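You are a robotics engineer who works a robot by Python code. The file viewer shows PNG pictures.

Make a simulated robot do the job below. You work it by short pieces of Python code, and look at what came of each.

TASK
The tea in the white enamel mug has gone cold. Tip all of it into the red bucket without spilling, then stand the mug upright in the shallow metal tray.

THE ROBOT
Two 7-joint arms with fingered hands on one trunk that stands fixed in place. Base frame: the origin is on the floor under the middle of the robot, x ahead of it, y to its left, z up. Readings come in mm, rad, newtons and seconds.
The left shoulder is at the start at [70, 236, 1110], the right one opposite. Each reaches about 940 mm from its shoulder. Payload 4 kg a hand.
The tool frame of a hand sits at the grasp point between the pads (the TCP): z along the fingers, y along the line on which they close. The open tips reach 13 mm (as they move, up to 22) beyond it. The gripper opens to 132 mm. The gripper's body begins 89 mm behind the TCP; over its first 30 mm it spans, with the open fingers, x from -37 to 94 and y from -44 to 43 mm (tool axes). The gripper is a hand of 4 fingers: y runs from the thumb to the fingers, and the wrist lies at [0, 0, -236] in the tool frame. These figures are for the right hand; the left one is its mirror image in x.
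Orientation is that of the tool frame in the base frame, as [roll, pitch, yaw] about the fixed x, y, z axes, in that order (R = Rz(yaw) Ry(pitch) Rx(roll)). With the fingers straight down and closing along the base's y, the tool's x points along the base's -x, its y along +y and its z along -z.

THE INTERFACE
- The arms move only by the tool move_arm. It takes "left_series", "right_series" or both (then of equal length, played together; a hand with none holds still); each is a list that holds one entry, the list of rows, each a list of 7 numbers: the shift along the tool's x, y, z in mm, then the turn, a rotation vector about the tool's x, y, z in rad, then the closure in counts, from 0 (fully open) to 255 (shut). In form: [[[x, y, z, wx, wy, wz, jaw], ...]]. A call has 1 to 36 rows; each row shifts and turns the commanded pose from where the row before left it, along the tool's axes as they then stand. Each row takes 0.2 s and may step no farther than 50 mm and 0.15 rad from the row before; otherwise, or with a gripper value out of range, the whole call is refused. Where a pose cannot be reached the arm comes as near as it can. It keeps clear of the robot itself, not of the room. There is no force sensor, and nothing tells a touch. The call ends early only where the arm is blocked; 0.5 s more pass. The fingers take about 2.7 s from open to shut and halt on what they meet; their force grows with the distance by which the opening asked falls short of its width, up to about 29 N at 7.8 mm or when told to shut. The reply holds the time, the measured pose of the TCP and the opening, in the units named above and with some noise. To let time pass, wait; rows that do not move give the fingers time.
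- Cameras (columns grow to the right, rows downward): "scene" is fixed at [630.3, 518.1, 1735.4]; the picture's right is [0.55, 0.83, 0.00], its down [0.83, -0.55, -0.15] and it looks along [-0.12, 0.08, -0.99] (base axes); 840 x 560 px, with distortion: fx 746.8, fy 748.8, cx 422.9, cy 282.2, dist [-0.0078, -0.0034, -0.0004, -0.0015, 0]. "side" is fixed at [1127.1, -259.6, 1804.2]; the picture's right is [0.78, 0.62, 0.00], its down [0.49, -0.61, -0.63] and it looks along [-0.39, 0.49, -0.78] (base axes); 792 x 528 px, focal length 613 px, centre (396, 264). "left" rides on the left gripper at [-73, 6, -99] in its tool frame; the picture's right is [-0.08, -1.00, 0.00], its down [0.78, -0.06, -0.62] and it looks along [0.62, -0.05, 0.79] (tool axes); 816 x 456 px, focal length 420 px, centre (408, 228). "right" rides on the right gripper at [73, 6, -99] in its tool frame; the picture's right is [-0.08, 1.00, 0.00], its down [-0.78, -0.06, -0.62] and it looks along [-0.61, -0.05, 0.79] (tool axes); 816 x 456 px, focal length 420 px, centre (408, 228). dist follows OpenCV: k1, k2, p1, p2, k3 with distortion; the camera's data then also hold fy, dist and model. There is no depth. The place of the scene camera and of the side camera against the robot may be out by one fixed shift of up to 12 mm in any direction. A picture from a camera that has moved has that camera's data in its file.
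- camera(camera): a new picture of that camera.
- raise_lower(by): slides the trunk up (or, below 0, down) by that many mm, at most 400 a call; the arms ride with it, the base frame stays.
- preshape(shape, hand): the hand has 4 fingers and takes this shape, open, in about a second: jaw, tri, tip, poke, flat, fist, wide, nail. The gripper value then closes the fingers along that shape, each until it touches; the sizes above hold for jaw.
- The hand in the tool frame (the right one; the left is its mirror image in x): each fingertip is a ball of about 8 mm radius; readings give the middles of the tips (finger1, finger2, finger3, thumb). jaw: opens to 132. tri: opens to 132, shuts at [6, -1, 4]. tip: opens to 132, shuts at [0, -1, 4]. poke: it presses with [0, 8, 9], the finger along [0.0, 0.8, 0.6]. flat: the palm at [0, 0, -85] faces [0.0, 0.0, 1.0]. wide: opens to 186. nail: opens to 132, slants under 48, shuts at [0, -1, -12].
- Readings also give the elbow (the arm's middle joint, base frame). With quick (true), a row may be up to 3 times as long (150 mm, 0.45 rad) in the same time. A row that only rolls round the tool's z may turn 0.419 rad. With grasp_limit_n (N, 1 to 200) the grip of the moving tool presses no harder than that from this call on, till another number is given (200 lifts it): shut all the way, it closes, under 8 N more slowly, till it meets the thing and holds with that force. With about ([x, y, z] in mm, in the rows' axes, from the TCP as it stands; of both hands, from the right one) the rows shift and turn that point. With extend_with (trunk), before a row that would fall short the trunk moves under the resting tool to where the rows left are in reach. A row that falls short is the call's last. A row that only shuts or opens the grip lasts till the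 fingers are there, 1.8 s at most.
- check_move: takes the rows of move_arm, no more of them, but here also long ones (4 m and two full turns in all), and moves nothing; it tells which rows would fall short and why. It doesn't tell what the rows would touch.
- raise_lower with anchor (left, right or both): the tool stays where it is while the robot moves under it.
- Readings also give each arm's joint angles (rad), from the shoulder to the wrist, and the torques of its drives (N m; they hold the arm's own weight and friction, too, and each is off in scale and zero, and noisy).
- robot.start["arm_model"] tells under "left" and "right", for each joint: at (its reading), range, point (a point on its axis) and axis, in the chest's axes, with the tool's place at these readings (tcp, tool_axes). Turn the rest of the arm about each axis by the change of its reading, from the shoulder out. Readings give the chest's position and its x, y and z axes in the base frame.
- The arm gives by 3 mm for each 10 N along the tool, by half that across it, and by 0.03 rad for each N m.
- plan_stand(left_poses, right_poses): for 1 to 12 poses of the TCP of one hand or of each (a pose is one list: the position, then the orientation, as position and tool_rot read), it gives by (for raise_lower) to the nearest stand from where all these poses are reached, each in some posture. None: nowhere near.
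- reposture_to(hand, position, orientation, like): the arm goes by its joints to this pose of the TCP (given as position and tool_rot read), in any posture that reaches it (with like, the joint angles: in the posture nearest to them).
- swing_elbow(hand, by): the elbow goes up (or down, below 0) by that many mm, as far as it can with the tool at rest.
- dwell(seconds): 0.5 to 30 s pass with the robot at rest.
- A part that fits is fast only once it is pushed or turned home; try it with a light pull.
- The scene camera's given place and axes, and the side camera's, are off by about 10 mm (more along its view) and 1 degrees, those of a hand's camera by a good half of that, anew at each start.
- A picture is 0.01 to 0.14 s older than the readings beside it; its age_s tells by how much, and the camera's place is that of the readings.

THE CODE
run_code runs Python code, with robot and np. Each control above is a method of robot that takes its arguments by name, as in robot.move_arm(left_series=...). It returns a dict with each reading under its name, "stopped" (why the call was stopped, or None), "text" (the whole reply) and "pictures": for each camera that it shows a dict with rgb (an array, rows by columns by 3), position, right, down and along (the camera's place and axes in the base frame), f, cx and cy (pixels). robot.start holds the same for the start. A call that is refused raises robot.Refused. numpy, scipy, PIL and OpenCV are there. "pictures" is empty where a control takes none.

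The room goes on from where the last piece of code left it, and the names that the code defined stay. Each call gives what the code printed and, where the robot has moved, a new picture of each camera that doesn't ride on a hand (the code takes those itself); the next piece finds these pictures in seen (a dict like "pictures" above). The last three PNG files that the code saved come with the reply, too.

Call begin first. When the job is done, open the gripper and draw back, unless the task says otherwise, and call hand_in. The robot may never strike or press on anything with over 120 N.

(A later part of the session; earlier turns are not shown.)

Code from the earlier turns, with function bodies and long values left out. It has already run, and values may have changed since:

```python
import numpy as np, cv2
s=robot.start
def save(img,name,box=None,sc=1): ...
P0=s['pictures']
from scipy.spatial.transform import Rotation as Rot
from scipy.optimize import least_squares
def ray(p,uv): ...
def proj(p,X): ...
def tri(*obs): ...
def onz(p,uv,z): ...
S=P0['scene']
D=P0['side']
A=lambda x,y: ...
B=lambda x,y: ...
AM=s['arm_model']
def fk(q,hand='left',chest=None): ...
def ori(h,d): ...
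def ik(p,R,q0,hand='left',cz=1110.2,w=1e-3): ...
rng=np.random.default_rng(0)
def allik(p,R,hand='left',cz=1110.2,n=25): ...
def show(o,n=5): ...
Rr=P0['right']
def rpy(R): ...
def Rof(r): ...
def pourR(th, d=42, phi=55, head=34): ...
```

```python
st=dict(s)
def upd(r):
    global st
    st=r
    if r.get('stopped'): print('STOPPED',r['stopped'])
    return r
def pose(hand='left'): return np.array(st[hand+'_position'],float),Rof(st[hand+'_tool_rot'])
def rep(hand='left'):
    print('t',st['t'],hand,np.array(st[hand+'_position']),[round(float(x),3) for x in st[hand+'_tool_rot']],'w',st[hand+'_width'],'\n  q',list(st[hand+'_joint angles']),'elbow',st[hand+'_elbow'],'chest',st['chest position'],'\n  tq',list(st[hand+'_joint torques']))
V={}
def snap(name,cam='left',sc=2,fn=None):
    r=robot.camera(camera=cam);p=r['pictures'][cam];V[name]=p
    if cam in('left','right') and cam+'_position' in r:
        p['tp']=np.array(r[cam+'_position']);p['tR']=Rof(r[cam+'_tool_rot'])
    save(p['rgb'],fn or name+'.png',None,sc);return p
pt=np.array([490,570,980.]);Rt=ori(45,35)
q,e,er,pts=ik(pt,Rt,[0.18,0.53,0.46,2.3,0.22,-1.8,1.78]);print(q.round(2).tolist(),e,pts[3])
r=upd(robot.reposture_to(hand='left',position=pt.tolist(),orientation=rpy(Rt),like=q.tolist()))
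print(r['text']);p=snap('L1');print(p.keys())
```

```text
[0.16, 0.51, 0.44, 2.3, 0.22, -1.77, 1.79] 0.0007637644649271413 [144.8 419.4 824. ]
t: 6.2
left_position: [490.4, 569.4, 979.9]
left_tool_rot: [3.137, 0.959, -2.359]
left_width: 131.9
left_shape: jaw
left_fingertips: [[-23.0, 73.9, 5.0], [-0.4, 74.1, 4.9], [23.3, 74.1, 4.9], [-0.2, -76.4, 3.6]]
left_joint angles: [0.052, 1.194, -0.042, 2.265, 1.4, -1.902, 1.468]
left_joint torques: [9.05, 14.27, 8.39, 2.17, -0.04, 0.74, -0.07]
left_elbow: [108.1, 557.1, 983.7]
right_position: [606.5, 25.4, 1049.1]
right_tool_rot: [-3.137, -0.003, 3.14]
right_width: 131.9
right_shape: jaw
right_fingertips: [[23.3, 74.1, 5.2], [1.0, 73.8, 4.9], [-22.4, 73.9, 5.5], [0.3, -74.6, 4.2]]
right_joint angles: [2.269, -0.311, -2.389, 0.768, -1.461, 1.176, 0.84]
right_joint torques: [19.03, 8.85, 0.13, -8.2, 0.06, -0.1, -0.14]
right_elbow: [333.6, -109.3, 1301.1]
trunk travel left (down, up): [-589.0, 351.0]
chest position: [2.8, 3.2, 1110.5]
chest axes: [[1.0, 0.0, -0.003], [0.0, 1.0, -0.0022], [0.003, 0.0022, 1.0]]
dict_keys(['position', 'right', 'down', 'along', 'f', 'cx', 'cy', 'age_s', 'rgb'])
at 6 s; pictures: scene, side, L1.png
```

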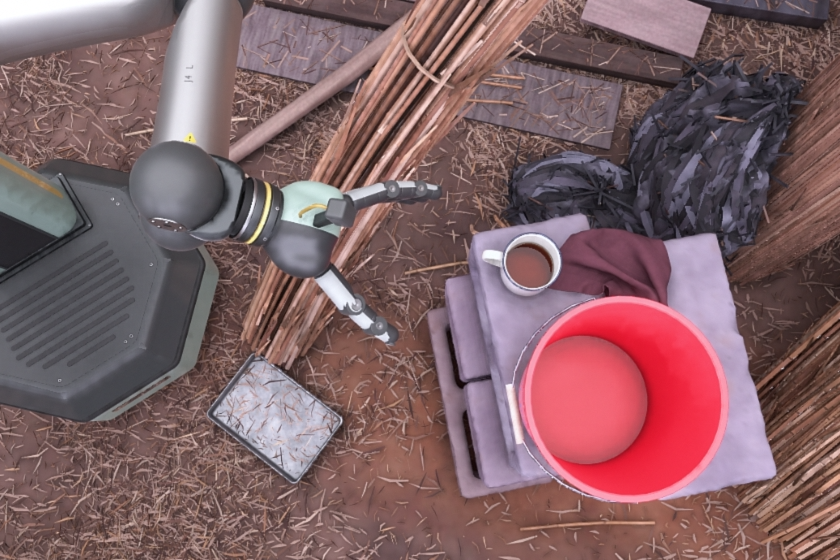

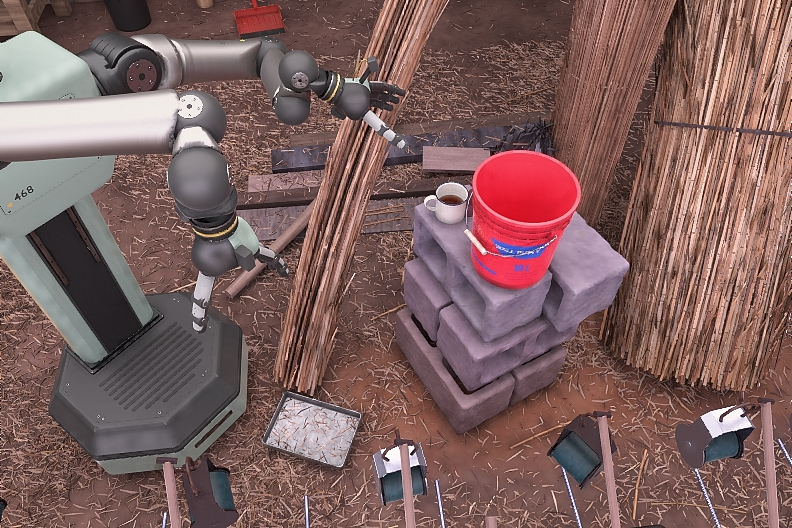

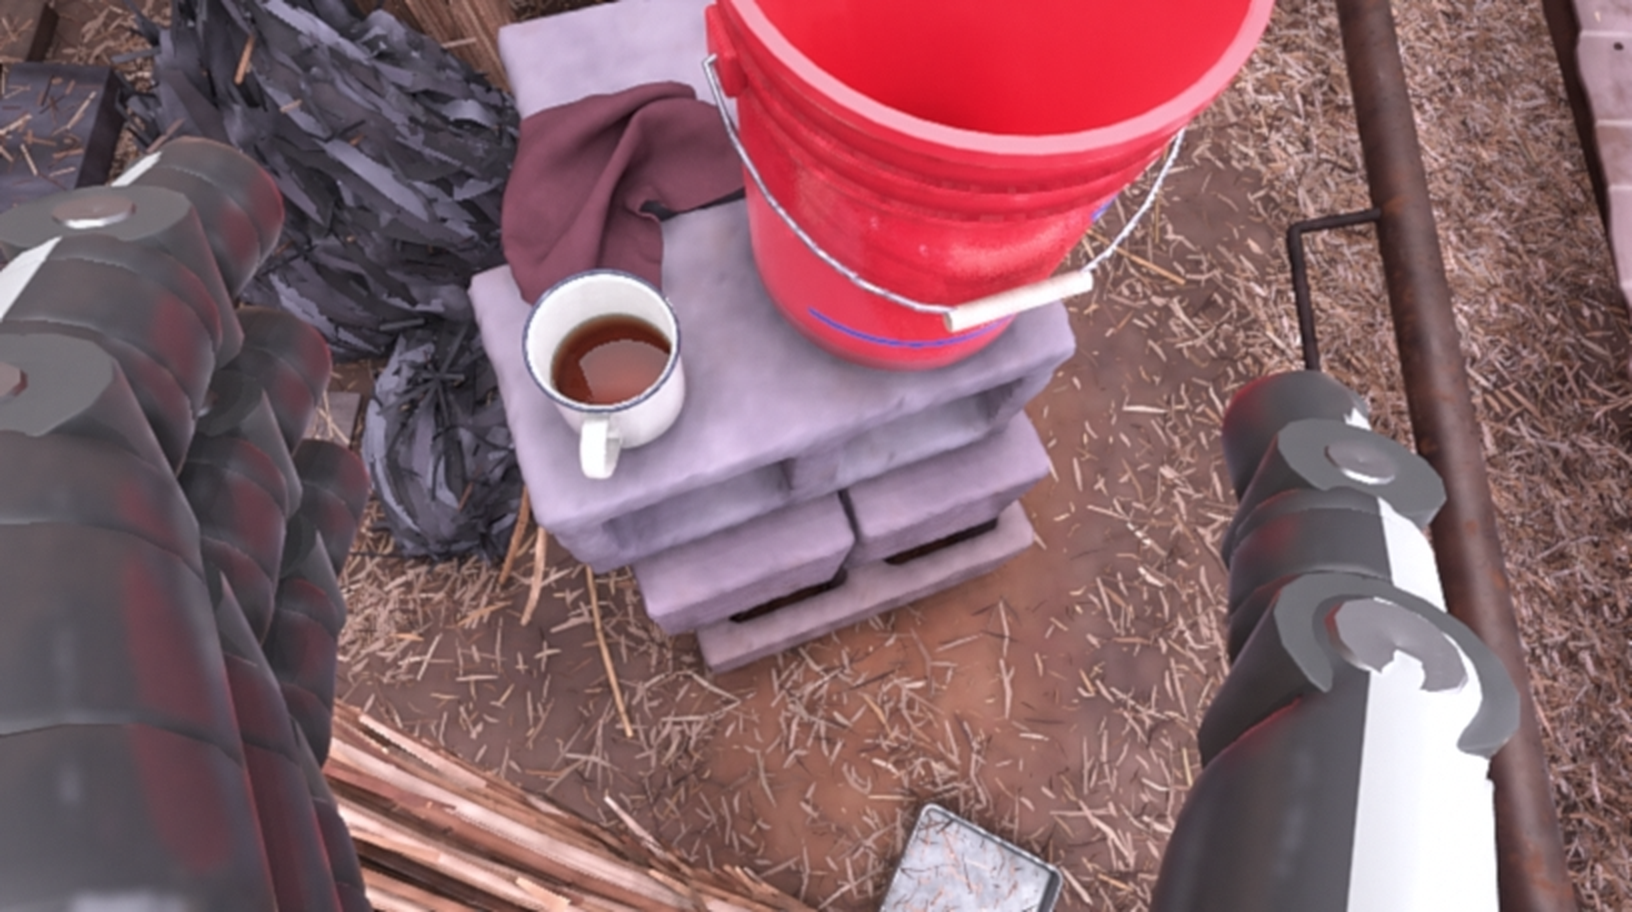

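```python
from scipy.spatial.transform import Slerp
def rows_from(p0,R0,path,jaw):
    rows=[];p,R=p0,R0
    for (pn,Rn) in path:
        rows.append(list(map(float,np.r_[R.T@(pn-p),Rot.from_matrix(R.T@Rn).as_rotvec()]))+[jaw]);p,R=pn,Rn
    return rows
def seg(p0,R0,p1,R1,mm=30,rad=.1,ease=True):
    p1=np.array(p1,float);w=Rot.from_matrix(R0.T@R1).as_rotvec()
    n=max(np.linalg.norm(p1-p0)/mm,np.linalg.norm(w)/rad)
    n=max(1,int(np.ceil(n*(1.57 if ease else 1))))
    out=[]
    for i in range(1,n+1):
        a=(1-np.cos(np.pi*i/n))/2 if ease else i/n
        out.append((p0+(p1-p0)*a,R0@Rot.from_rotvec(w*a).as_matrix()))
    return out
JAW={'left':0,'right':0}
def play(path,hand='left',check=True,**kw):
    p0,R0=pose(hand);rows=rows_from(p0,R0,path,JAW[hand])
    for i in range(0,len(rows),36):
        r=upd(robot.move_arm(**{hand+'_series':[rows[i:i+36]]},**kw))
        if r.get('stopped'): print(r['text']);return False
    return True
def goto(p1,R1=None,hand='left',mm=35,rad=.1,**kw):
    p0,R0=pose(hand)
    if R1 is None:R1=R0
    return play(seg(p0,R0,p1,R1,mm,rad),hand,**kw)
def chk(path,hand='left'):
    p0,R0=pose(hand);rows=rows_from(p0,R0,path,JAW[hand])
    r=robot.check_move(**{hand+'_series':[rows]});print(r['text']);return r
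def snap(name,cam='left',sc=2,fn=None):
    r=robot.camera(camera=cam);p=r['pictures'][cam];V[name]=p
    if cam in('left','right'): p['tp'],p['tR']=pose(cam)
    if sc: save(p['rgb'],fn or name+'.png',None,sc)
    return p
V['L1']['tp'],V['L1']['tR']=pose()
V['S1']=seen['scene'];V['D1']=seen['side']
goto([570,700,960],ori(45,38));rep();snap('L2');snap('S2','scene',0);snap('D2','side',0)
goto([680,600,1000],ori(55,25));rep();snap('L3');snap('S3','scene',0);snap('D3','side',0)
```

```text
t 8.0 left [570.9 700.2 958.1] [3.141, 0.907, -2.358] w 131.9 
  q [0.586, 0.504, 0.372, 1.7, 1.052, -1.525, 0.775] elbow [258.1, 412.6, 876.9] chest [3.7, 2.3, 1109.6] 
  tq [15.9, 11.28, 1.35, 6.31, -0.56, 0.64, 0.04]
t 10.4 left [ 679.8  599.2 1000.9] [-3.134, 1.136, -2.176] w 131.9 
  q [0.826, 0.742, -0.536, 1.534, 1.304, -1.461, 1.396] elbow [282.2, 461.1, 948.1] chest [4.1, 2.1, 1110.1] 
  tq [20.42, 7.81, 6.59, 4.13, -0.18, 0.82, -0.02]
at 10 s; pictures: scene, side, L2.png, L3.png
```

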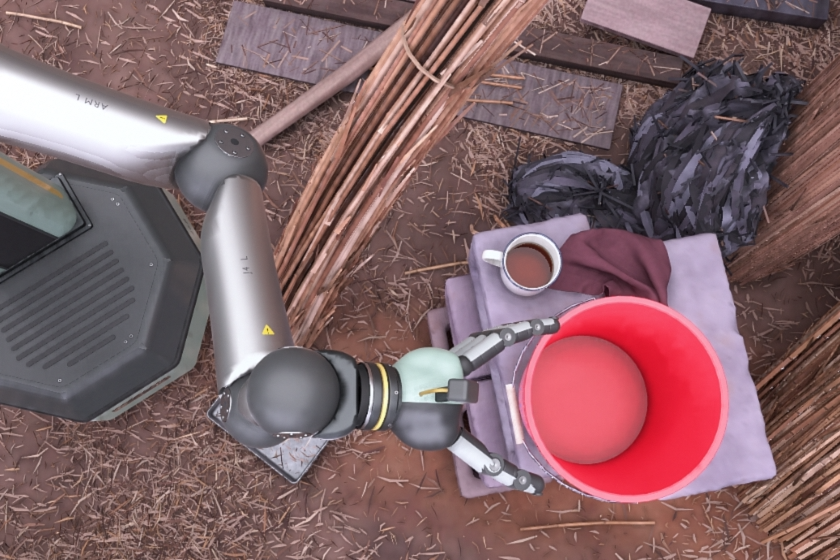

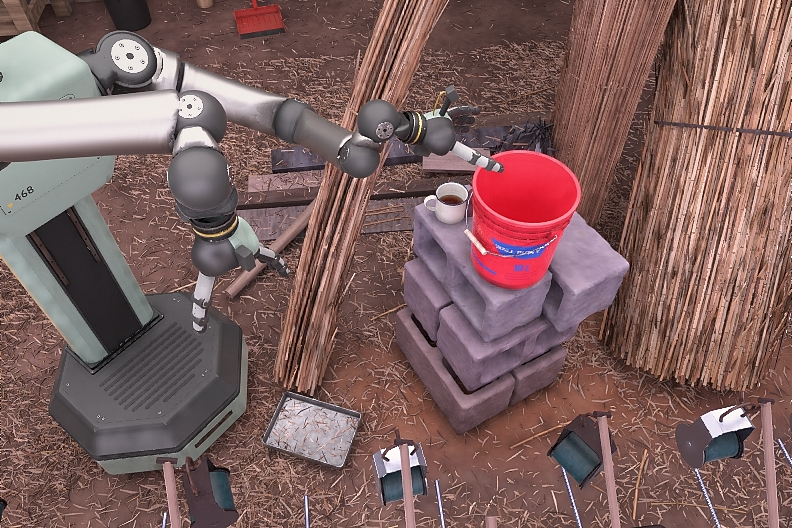

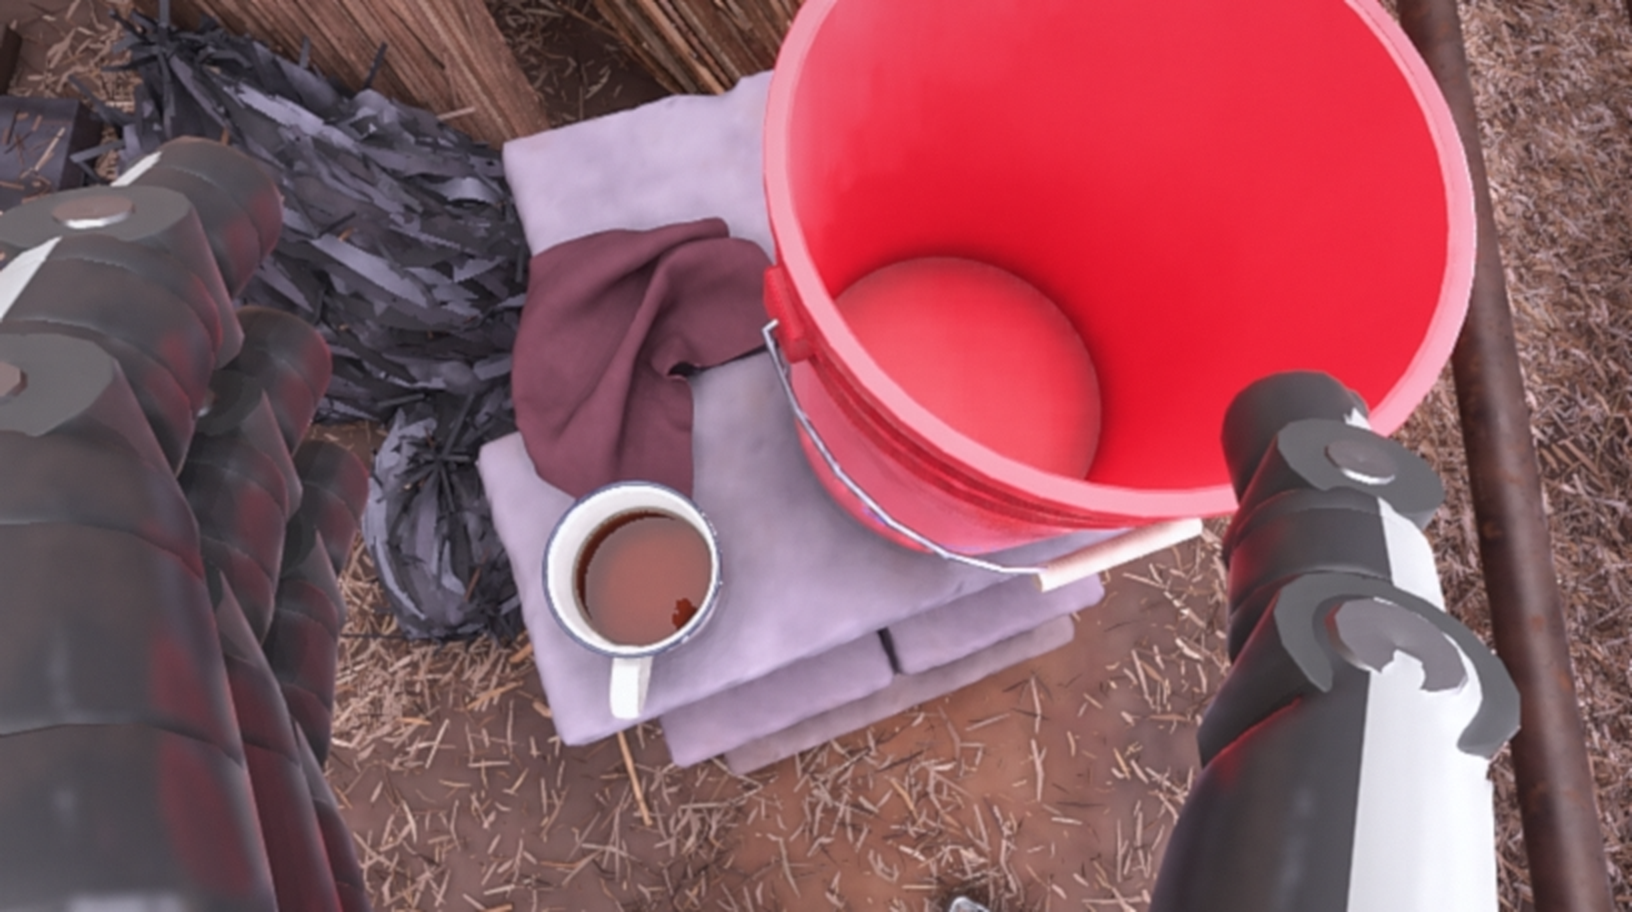

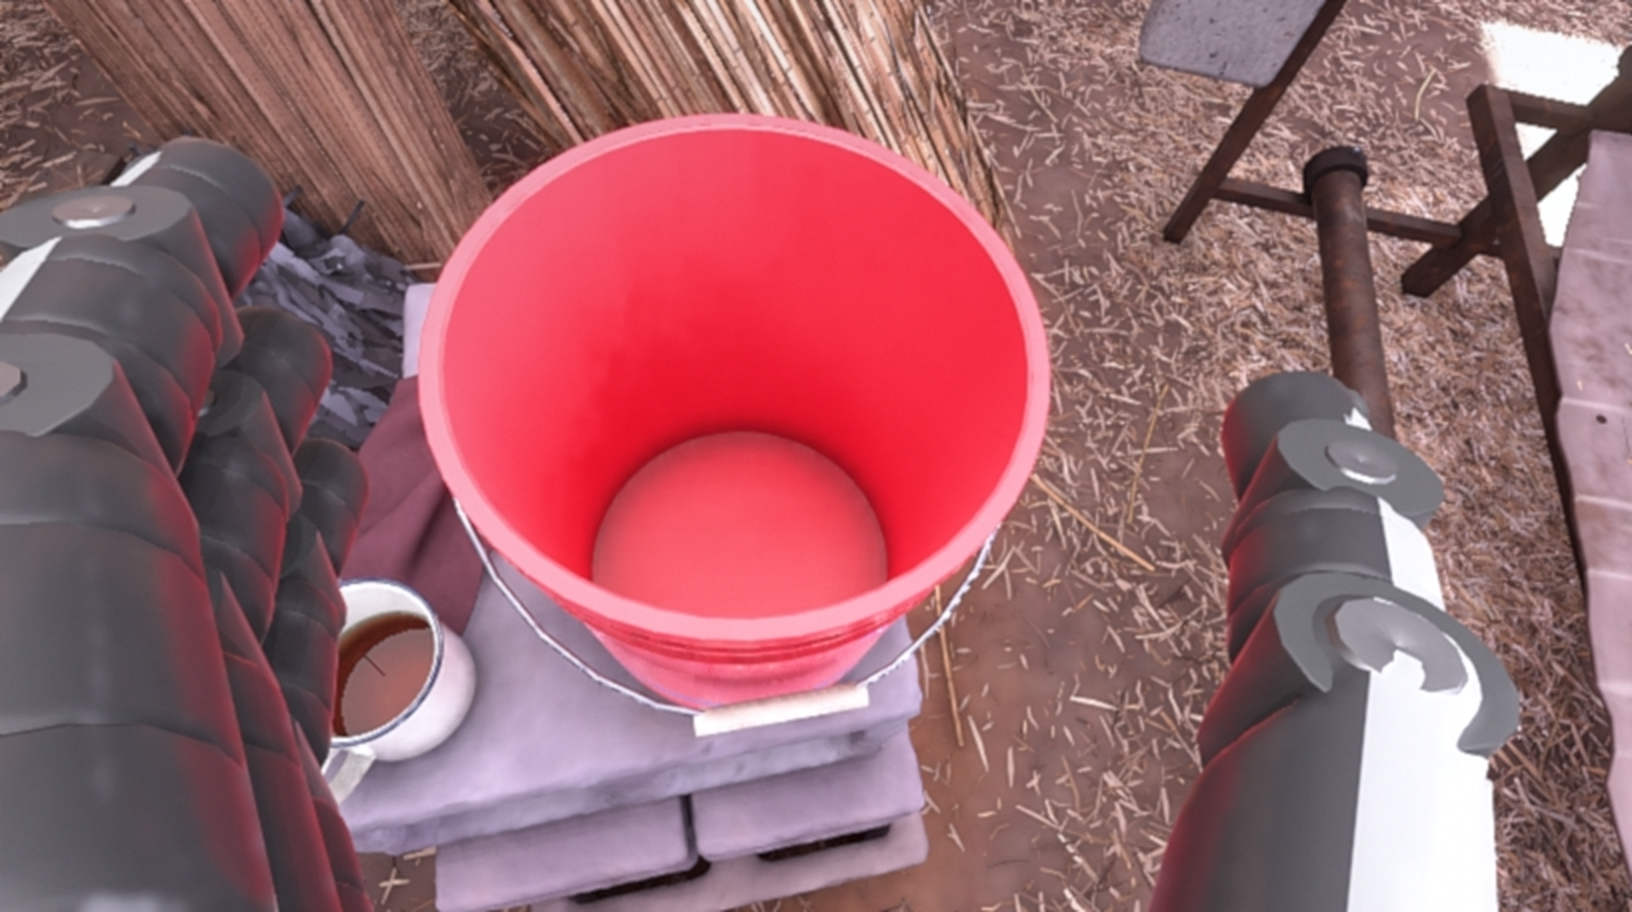

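```python
goto([640,480,960],ori(10,45));rep();snap('L4');snap('S4','scene',0);snap('D4','side',0)
goto([560,380,930],ori(-15,50));rep();snap('L5');snap('S5','scene',0);snap('D5','side',0)
goto([480,600,900],ori(65,50));rep();snap('L6');snap('S6','scene',0);snap('D6','side',0)
```

```text
t 14.1 left [638.8 481.1 962.2] [-3.139, 0.787, -2.967] w 131.9 
  q [0.628, 0.309, 0.234, 1.89, 0.805, -1.869, 0.723] elbow [287.2, 344.9, 861.5] chest [3.9, 1.8, 1109.9] 
  tq [17.63, 5.95, 1.4, 5.07, -0.43, 0.57, -0.08]
t 16.1 left [591.3 419.9 940.3] [3.133, 0.732, 3.048] w 131.9 
  q [0.665, -0.087, 0.628, 2.087, 0.031, -2.012, 0.84] elbow [303.3, 223.1, 851.4] chest [3.8, 0.4, 1109.3] 
  tq [16.83, 2.92, -3.71, 4.52, -0.2, 0.53, 0.05]
t 20.4 left [480.7 598.8 900.5] [-3.141, 0.695, -2.012] w 131.9 
  q [0.183, 0.604, 0.372, 2.084, 0.075, -1.955, 2.246] elbow [149.5, 442.7, 838.7] chest [2.9, 2.4, 1108.1] 
  tq [11.35, 11.06, 4.91, 5.42, 0.2, 0.42, -0.05]
at 20 s; pictures: scene, side, L4.png, L5.png, L6.png
```

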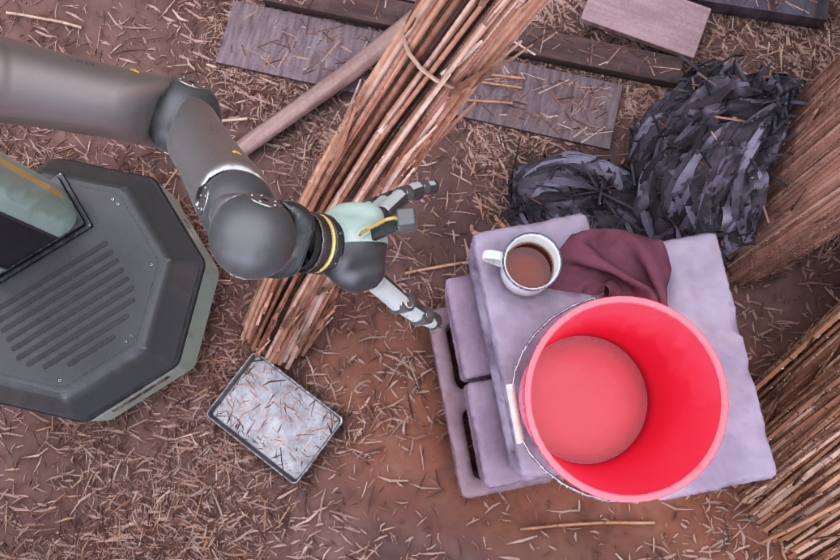

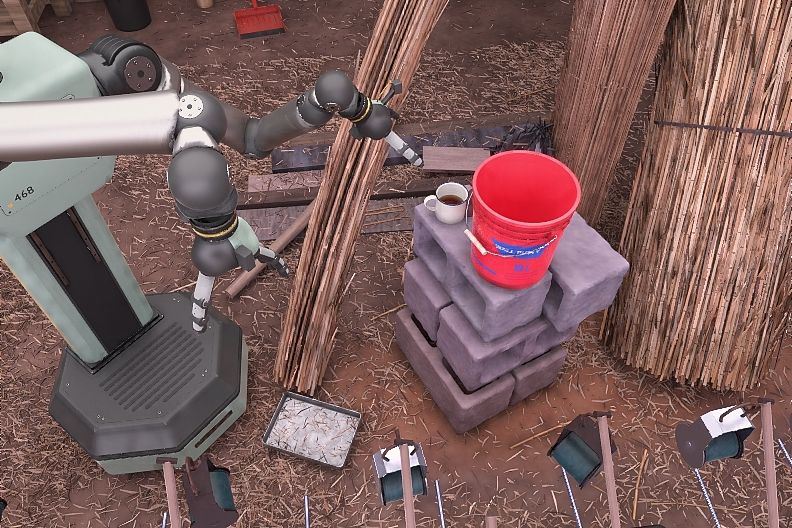

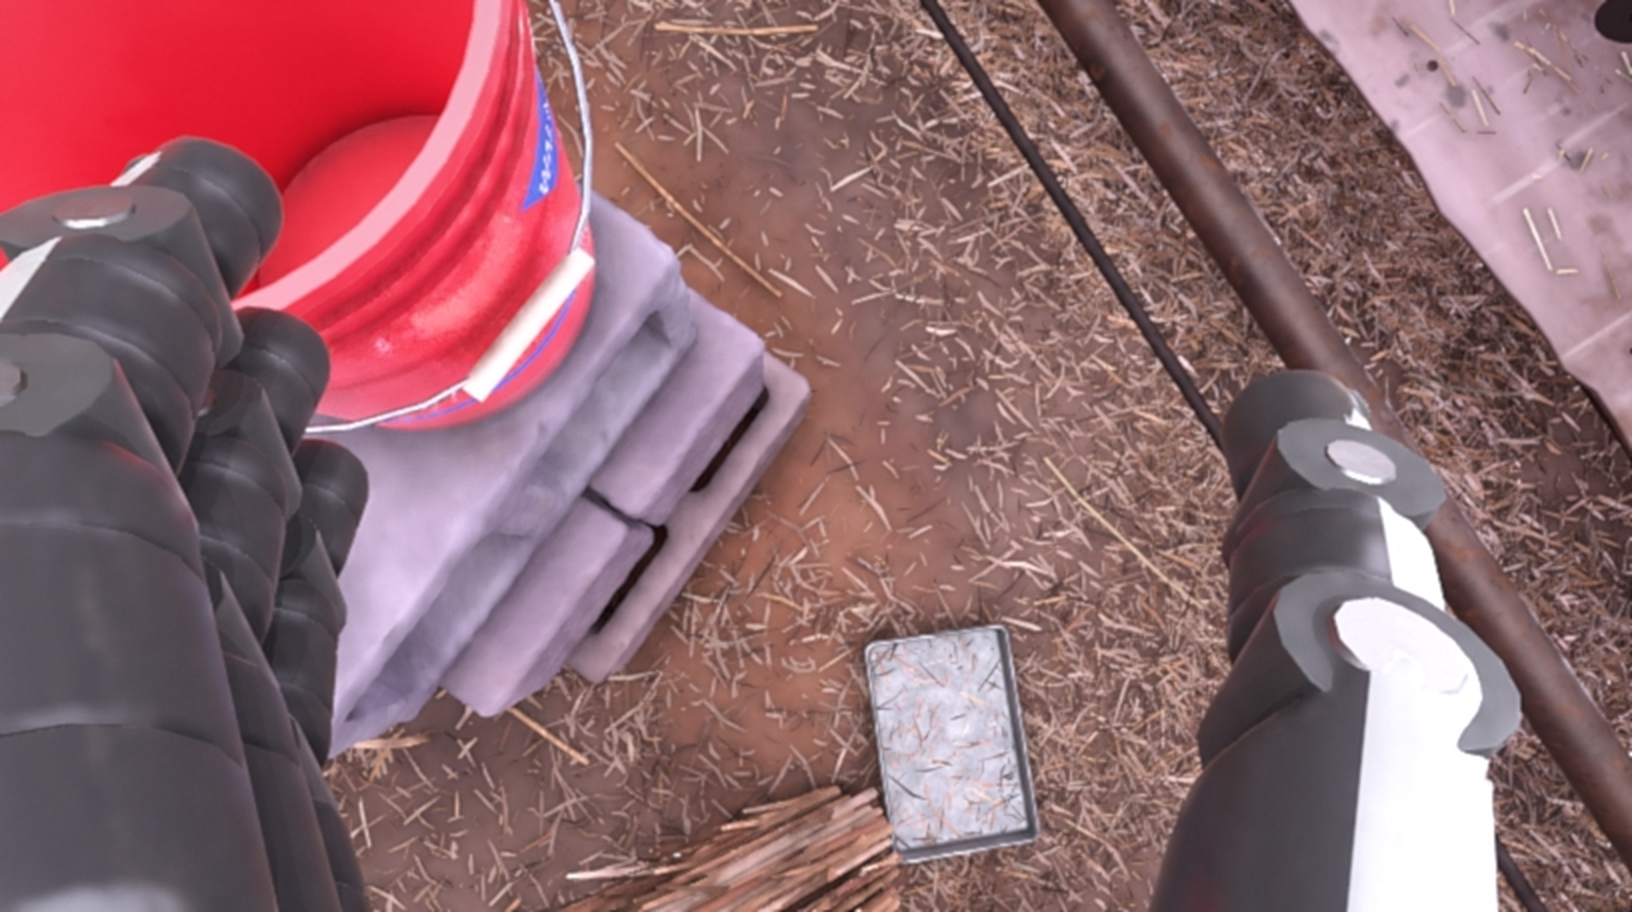

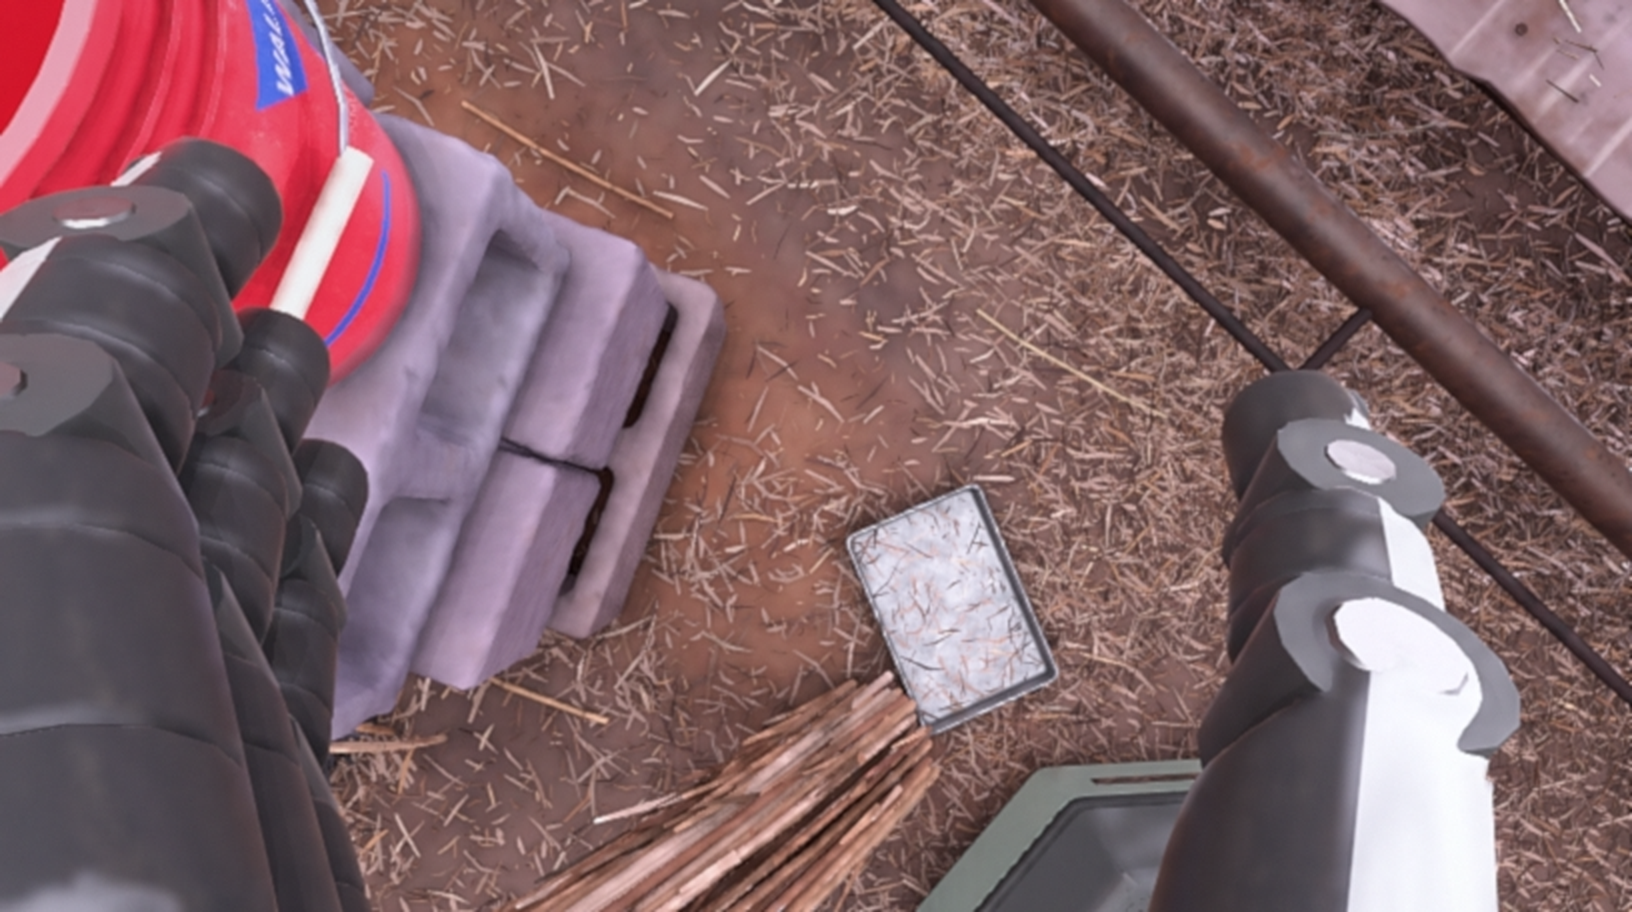

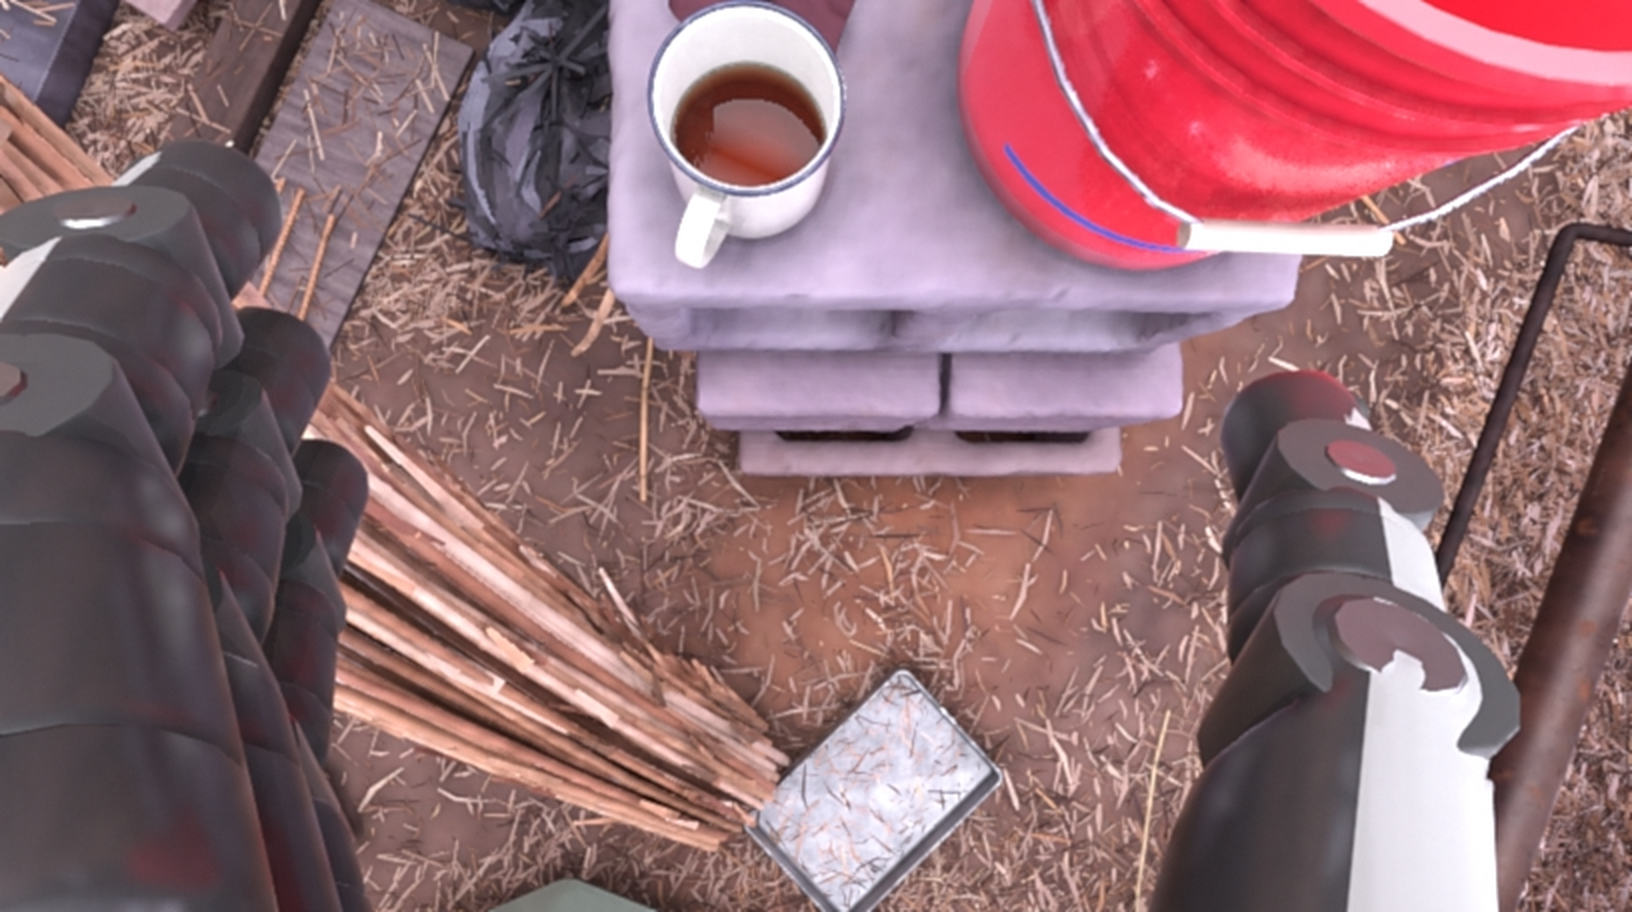

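```python
V['L0']=P0['left'];V['L0']['tp']=np.array(s['left_position']);V['L0']['tR']=Rof(s['left_tool_rot'])
V['S']=P0['scene'];V['D']=P0['side']
sift=cv2.SIFT_create(6000,contrastThreshold=0.02)
hm=np.full((456,816),255,np.uint8)
cv2.fillPoly(hm,[np.array([(0,90),(70,62),(145,62),(150,140),(192,215),(180,380),(200,456),(0,456)]),np.array([(600,180),(690,175),(735,240),(770,350),(765,456),(565,456),(595,330)])],0)
def feats(n):
    p=V[n];g=cv2.cvtColor(p['rgb'],cv2.COLOR_RGB2GRAY)
    g=cv2.resize(g,None,fx=2,fy=2,interpolation=cv2.INTER_CUBIC)
    m=cv2.resize(hm,None,fx=2,fy=2,interpolation=cv2.INTER_NEAREST) if n[0]=='L' else None
    k,d=sift.detectAndCompute(g,m)
    d=np.sqrt(d/(d.sum(1,keepdims=True)+1e-9))
    return (np.array([x.pt for x in k])-0.25+0.5)/2-0.5+0.5*0,d
names=['L0','L1','L2','L3','L4','L5','L6','S','D']
F={n:feats(n) for n in names}
def camrays(p,uv):
    f=p['f'];fy=p.get('fy',f)
    if 'dist' in p:
        K=np.array([[f,0,p['cx']],[0,fy,p['cy']],[0,0,1.]]);xy=cv2.undistortPoints(uv.reshape(-1,1,2).astype(float),K,np.array(p['dist']))[:,0]
    else: xy=np.c_[(uv[:,0]-p['cx'])/f,(uv[:,1]-p['cy'])/f]
    d=np.c_[xy,np.ones(len(xy))];return d/np.linalg.norm(d,axis=1,keepdims=True)
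def camR(p):
    U,_,Vt=np.linalg.svd(np.c_[p['right'],p['down'],p['along']]);return U@Vt
def corr(p,x):
    R=camR(p);return np.array(p['position'])+R@x[:3],R@Rot.from_rotvec(x[3:]).as_matrix()
def epi(o1,R1,d1,o2,R2,d2):
    a=d1@R1.T;b=d2@R2.T;t=o2-o1;n=np.cross(a,b);nn=np.linalg.norm(n,axis=1)
    dist=(n@t)/nn
    s1=np.einsum('ij,ij->i',np.cross(t,b),n)/nn**2;s2=np.einsum('ij,ij->i',np.cross(t,a),n)/nn**2
    X=(o1+a*s1[:,None]+o2+b*s2[:,None])/2
    return dist/np.sqrt(s1**2+s2**2),X,s1,s2
bf=cv2.BFMatcher();M=[]
def match(a,b):
    mm=bf.knnMatch(F[a][1],F[b][1],k=2);g=[m for m,n in mm if m.distance<.78*n.distance]
    if len(g)<8:return
    ua=F[a][0][[m.queryIdx for m in g]]+.5;ub=F[b][0][[m.trainIdx for m in g]]+.5
    da,db=camrays(V[a],ua),camrays(V[b],ub)
    e,X,s1,s2=epi(*corr(V[a],np.zeros(6)),da,*corr(V[b],np.zeros(6)),db)
    ok=(abs(e)<.03)&(s1>100)&(s2>100)&(X[:,2]>-120)&(s1<3500)
    if ok.sum()>=8: M.append((a,b,da[ok],db[ok]));print(a,b,len(g),ok.sum(),end=' | ')
for i,a in enumerate(names):
    for b in names[i+1:]: match(a,b)
idx={'L':0,'S':1,'D':2}
def res(x,ret=False):
    x=x.reshape(-1,6);out=[];Xs=[]
    for a,b,da,db in M:
        e,X,_,_=epi(*corr(V[a],x[idx[a[0]]]),da,*corr(V[b],x[idx[b[0]]]),db)
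        out.append(e*420*min(1,(60/len(e))**.5));Xs.append((X,e*420))
    if ret:return Xs
    pri=(x/np.array([[6,6,6,.01,.01,.01],[15,15,20,.02,.02,.02],[15,15,20,.02,.02,.02]])).ravel()
    return np.r_[np.concatenate(out),pri*.7]
sol=least_squares(res,np.zeros(18),loss='soft_l1',f_scale=1,x_scale=np.tile([5,5,5,.01,.01,.01],3))
sol=least_squares(res,sol.x,loss='cauchy',f_scale=.7,x_scale=np.tile([5,5,5,.01,.01,.01],3))
CAL=sol.x.reshape(3,6);print();print(CAL[:,:3],np.degrees(CAL[:,3:]).round(2).tolist())
for (a,b,_,_),(X,e) in zip(M,res(sol.x,True)):
    ok=abs(e)<1.5;fl=ok&(abs(X[:,2])<60)
    print(a,b,ok.sum(),round(np.median(e),2),round(np.median(abs(e)),2),'floor',fl.sum(),np.median(X[fl,2]).round(1) if fl.sum() else None)
```

```text
L0 L5 36 13 | L0 L6 54 43 | L0 S 137 87 | L0 D 40 19 | L1 L2 722 693 | L1 L3 285 264 | L1 L4 539 525 | L1 L5 460 446 | L1 L6 795 784 | L1 S 271 62 | L1 D 22 13 | L2 L3 119 94 | L2 L4 271 244 | L2 L5 249 219 | L2 L6 464 441 | L2 S 260 214 | L3 L4 229 209 | L3 L5 116 96 | L3 L6 94 59 | L4 L5 1365 1354 | L4 L6 639 627 | L4 S 386 312 | L4 D 30 17 | L5 L6 542 525 | L5 S 468 342 | L5 D 46 36 | L6 S 557 234 | L6 D 43 24 | S D 103 84 | 
[[ 5.4  5.1  4.9]
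 [ 0.6  6.7  2.3]
 [-1.   8.4 -2.1]] [[0.2, 0.61, 0.33], [1.23, -1.09, -0.45], [0.15, 0.51, 0.19]]
L0 L5 13 1.19 1.19 floor 13 -9.3
L0 L6 43 0.15 0.17 floor 43 -16.0
L0 S 86 -0.11 0.16 floor 73 -19.7
L0 D 18 0.24 0.24 floor 16 11.6
L1 L2 690 0.03 0.09 floor 599 3.7
L1 L3 263 -0.17 0.21 floor 242 -5.5
L1 L4 524 -0.33 0.33 floor 514 4.3
L1 L5 446 0.43 0.43 floor 439 5.3
L1 L6 773 0.1 0.14 floor 692 -5.4
L1 S 59 0.15 0.18 floor 39 3.9
L1 D 13 -0.03 0.04 floor 12 3.3
L2 L3 93 0.2 0.21 floor 80 -8.0
L2 L4 241 -0.37 0.38 floor 240 -1.5
L2 L5 219 0.26 0.26 floor 219 9.5
L2 L6 439 -0.06 0.1 floor 404 8.0
L2 S 213 -0.07 0.09 floor 187 -0.2
L3 L4 209 -0.17 0.18 floor 203 -2.2
L3 L5 96 0.03 0.11 floor 95 16.6
L3 L6 57 -0.04 0.12 floor 55 -6.2
L4 L5 1350 -0.02 0.13 floor 1166 40.0
L4 L6 620 -0.47 0.47 floor 619 -0.8
L4 S 312 0.01 0.16 floor 294 8.2
L4 D 17 0.24 0.24 floor 14 4.4
L5 L6 522 0.28 0.28 floor 506 5.2
L5 S 338 0.1 0.17 floor 313 5.6
L5 D 36 -0.21 0.23 floor 34 0.6
L6 S 233 -0.05 0.11 floor 205 -1.0
L6 D 24 -0.12 0.14 floor 21 4.2
S D 80 0.06 0.1 floor 70 2.3
at 20 s; pictures: none, as the robot has not moved
```

```python
Ls=[n for n in names if n[0]=='L']
def camp(n,x):
    c=x[:18].reshape(3,6)[idx[n[0]]].copy()
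    if n in Ls: c=c+x[18:].reshape(-1,6)[Ls.index(n)]
    return corr(V[n],c)
inl=[(a,b,da[abs(e)<2][:200],db[abs(e)<2][:200]) for (a,b,da,db),(X,e) in zip(M,res(sol.x,True))]
inl=[]
for (a,b,da,db),(X,e) in zip(M,res(sol.x,True)):
    k=np.where(abs(e)<2)[0];k=rng.permutation(k)[:150];inl.append((a,b,da[k],db[k]))
def res2(x,ret=False):
    C={n:camp(n,x) for n in names};out=[];Xs=[]
    for a,b,da,db in inl:
        e,X,s1,s2=epi(*C[a],da,*C[b],db);out.append(e*420/.25);Xs.append((X,e*420))
        bl=np.linalg.norm(C[a][0]-C[b][0])
        out.append(np.clip(X[:,2]-2,-25,25)/25*min(1,bl/400))
    if ret:return Xs
    pri=(x[:18].reshape(3,6)/np.array([[5,5,5,.01,.01,.01],[15,15,20,.02,.02,.02],[15,15,20,.02,.02,.02]])).ravel()
    pv=(x[18:].reshape(-1,6)/np.array([.6,.6,.6,.002,.002,.002])).ravel()
    return np.r_[np.concatenate(out),pri,pv]
x0=np.r_[sol.x,np.zeros(6*len(Ls))]
sol2=least_squares(res2,x0,loss='soft_l1',f_scale=1.5,x_scale=np.tile([5,5,5,.01,.01,.01],3+len(Ls)),max_nfev=30)
CAL=sol2.x[:18].reshape(3,6);print(CAL[:,:3],np.degrees(CAL[:,3:]).round(2).tolist())
print(sol2.x[18:].reshape(-1,6)*[1,1,1,1000,1000,1000])
for (a,b,_,_),(X,e) in zip(inl,res2(sol2.x,True)):
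    fl=(abs(X[:,2])<60);print(a,b,round(np.median(abs(e)),2),np.median(X[fl,2]).round(1),end=' | ')
def cc(n):
    p=dict(V[n]) if isinstance(n,str) else dict(n)
    if isinstance(n,str) and n in names:o,R=camp(n,sol2.x)
    else:
        k={456:0,560:1,528:2}[p['rgb'].shape[0]];o,R=corr(p,CAL[k])
    p['position']=o;p['right'],p['down'],p['along']=R.T;return p
H=lambda x,y:(x/2,y/2)
print()
print('tray',tri((cc('L4'),H(866,645)),(cc('L5'),H(845,540)),(cc('L6'),H(903,668)),(cc('S'),(343.5,419)),(cc('D'),(361.5,414))))
print('tray',tri((cc('L4'),H(1005,625)),(cc('L5'),H(978,483)),(cc('L6'),H(1003,777)),(cc('S'),(296,484.5)),(cc('D'),(342,468.5))))
print('tray',tri((cc('L4'),H(1040,840)),(cc('L5'),H(1060,679)),(cc('S'),(206.5,414)),(cc('D'),(261.5,442))))
print('tray',tri((cc('L4'),H(900,864)),(cc('L5'),H(932,737)),(cc('L6'),H(746,826)),(cc('S'),(253,352)),(cc('D'),(285,390.5))))
print('mug',tri((cc('L1'),H(602,341)),(cc('L2'),H(632,569)),(cc('L6'),H(747,99)),(cc('S'),A(336,244)),(cc('D'),B(252,260))))
print('handle',tri((cc('L1'),H(598,470)),(cc('L2'),H(625,712)),(cc('L6'),H(692,258)),(cc('S'),A(192,228)),(cc('D'),B(158,278))))
print('block',tri((cc('L1'),H(545,528)),(cc('L2'),H(568,740)),(cc('L6'),H(615,297)),(cc('S'),A(162,170)),(cc('D'),B(124,305))))
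print('bucket',tri((cc('S'),A(620,657)),(cc('D'),B(513,238))))
print('tie',tri((cc('S'),(425,68)),(cc('D'),(364,118))))
```

```text
[[ 2.3  2.6  3.9]
 [ 1.3 -0.9  1.4]
 [ 1.7  2.3 -2.6]] [[0.21, 0.75, 0.12], [0.94, -1.07, -0.62], [-0.07, 0.47, 0.07]]
[[ 0.1 -0.  -0.3  0.9 -0.1  1.2]
 [-0.5 -0.3 -0.5 -0.5  0.5 -0.2]
 [ 0.1 -0.1 -0.8  0.  -0.1 -0.3]
 [ 0.1  0.3  0.6  0.2 -1.1 -1. ]
 [-0.  -0.6  0.7  0.7 -0.9  1.4]
 [ 0.3  0.8  0.7  0.1  0.6 -0.4]
 [-0.   0.1 -0.3 -1.4  1.7 -0.4]]
L0 L5 0.08 1.2 | L0 L6 0.06 2.1 | L0 S 0.07 1.0 | L0 D 0.07 2.4 | L1 L2 0.08 1.8 | L1 L3 0.12 2.9 | L1 L4 0.11 2.2 | L1 L5 0.08 2.8 | L1 L6 0.09 2.5 | L1 S 0.1 3.0 | L1 D 0.05 1.2 | L2 L3 0.09 3.0 | L2 L4 0.11 1.7 | L2 L5 0.09 2.0 | L2 L6 0.07 0.8 | L2 S 0.07 2.0 | L3 L4 0.08 3.5 | L3 L5 0.11 3.6 | L3 L6 0.11 1.8 | L4 L5 0.07 1.3 | L4 L6 0.09 1.9 | L4 S 0.08 0.4 | L4 D 0.07 1.3 | L5 L6 0.08 2.3 | L5 S 0.1 3.2 | L5 D 0.12 0.9 | L6 S 0.09 3.2 | L6 D 0.1 1.2 | S D 0.06 0.2 | 
tray (array([545.6, 327.7,  29.9]), [1.9, 1.2, 0.6, 1.3, 0.6])
tray (array([609.1, 161.6,  27.3]), [0.6, 2.0, 1.0, 2.3, 0.9])
tray (array([367.7,  71.9,  32.6]), [1.1, 1.9, 2.2, 1.0])
tray (array([308.6, 234.5,  42.4]), [0.6, 1.7, 2.1, 1.4, 0.2])
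mug (array([531.5, 754.1, 643.9]), [0.8, 0.8, 0.5, 0.5, 0.7])
handle (array([483. , 700.9, 633.3]), [1.0, 2.6, 1.7, 1.7, 1.4])
block (array([439.3, 716. , 563.5]), [1.2, 1.7, 2.7, 1.1, 2.0])
bucket (array([747.8, 715.9, 826.6]), [0.3, 0.3])
tie (array([226.8, 760.4, 741.9]), [1.7, 1.7])
at 20 s; pictures: none, as the robot has not moved
```

```python
def circ(c,r,n=72,ax=None):
    t=np.linspace(0,2*np.pi,n);P=np.c_[np.cos(t),np.sin(t),0*t]*r
    if ax is not None:P=P@ax.T
    return P+np.array(c)
def overlay(p,curves,box=None,sc=3):
    im=cv2.resize(p['rgb'],None,fx=sc,fy=sc,interpolation=cv2.INTER_CUBIC)
    for C in curves:
        C=np.atleast_2d(C)
        if ((C-p['position'])@p['along']).min()<10:continue
        uv=proj(p,C)*sc
        for u in uv: cv2.circle(im,(int(round(u[0])),int(round(u[1]))),1 if len(C)>5 else 3,(0,255,0),-1)
    if box: im=im[box[1]*sc:box[3]*sc,box[0]*sc:box[2]*sc]
    return im
def hcat(ims):
    h=max(i.shape[0] for i in ims);return np.hstack([np.pad(i,((0,h-i.shape[0]),(0,0),(0,0))) for i in ims])
mc=np.array([531.5,754.1,644]);bc=np.array([747.8,715.9,826.6])
cur=[circ(mc,42),circ(mc-[0,0,78],39),circ(mc-[0,0,35],38),circ(bc,124,144),circ(bc,113,144)]
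save(hcat([overlay(cc('L1'),cur,(240,120,360,250),5),overlay(cc('D'),cur,(415,170,485,235),9),overlay(cc('L3'),cur,(150,280,250,410),5)]),'a.png')
save(overlay(cc('L3'),cur,None,2),'b.png')
# bundle: centre line from silhouettes in scene and side
def plane(p,a,b):
    o,d1=ray(p,a);_,d2=ray(p,b);n=np.cross(d1,d2);return n/np.linalg.norm(n),o
nS,oS=plane(cc('S'),(277,335),(480,0));nD,oD=plane(cc('D'),(303,360),(416,0))
for z in [0,200,400,600,800,1000]:
    xy=np.linalg.solve(np.array([nS[:2],nD[:2]]),[nS@oS-nS[2]*z,nD@oD-nD[2]*z]);print(z,xy)
bl=lambda z:np.r_[np.linalg.solve(np.array([nS[:2],nD[:2]]),[nS@oS-nS[2]*z,nD@oD-nD[2]*z]),z]
b0,b1=bl(0),bl(1000);bd=(b1-b0)/np.linalg.norm(b1-b0)
e1=np.cross(bd,[0,0,1]);e1/=np.linalg.norm(e1);Bx=np.c_[e1,np.cross(bd,e1),bd]
cb=[circ(bl(z),75,40,Bx) for z in range(0,1001,100)]
save(hcat([overlay(cc('S'),cb,(200,0,560,400),2),overlay(cc('D'),cb,(250,0,470,420),2),overlay(cc('L6'),cb,(120,100,420,456),2)]),'c.png')
```

```text
0 [392.9 107.1]
200 [ 95.2 783.5]
400 [-202.5 1459.8]
600 [-500.2 2136.1]
800 [-797.8 2812.4]
1000 [-1095.5  3488.7]
at 20 s; pictures: a.png, b.png, c.png
```

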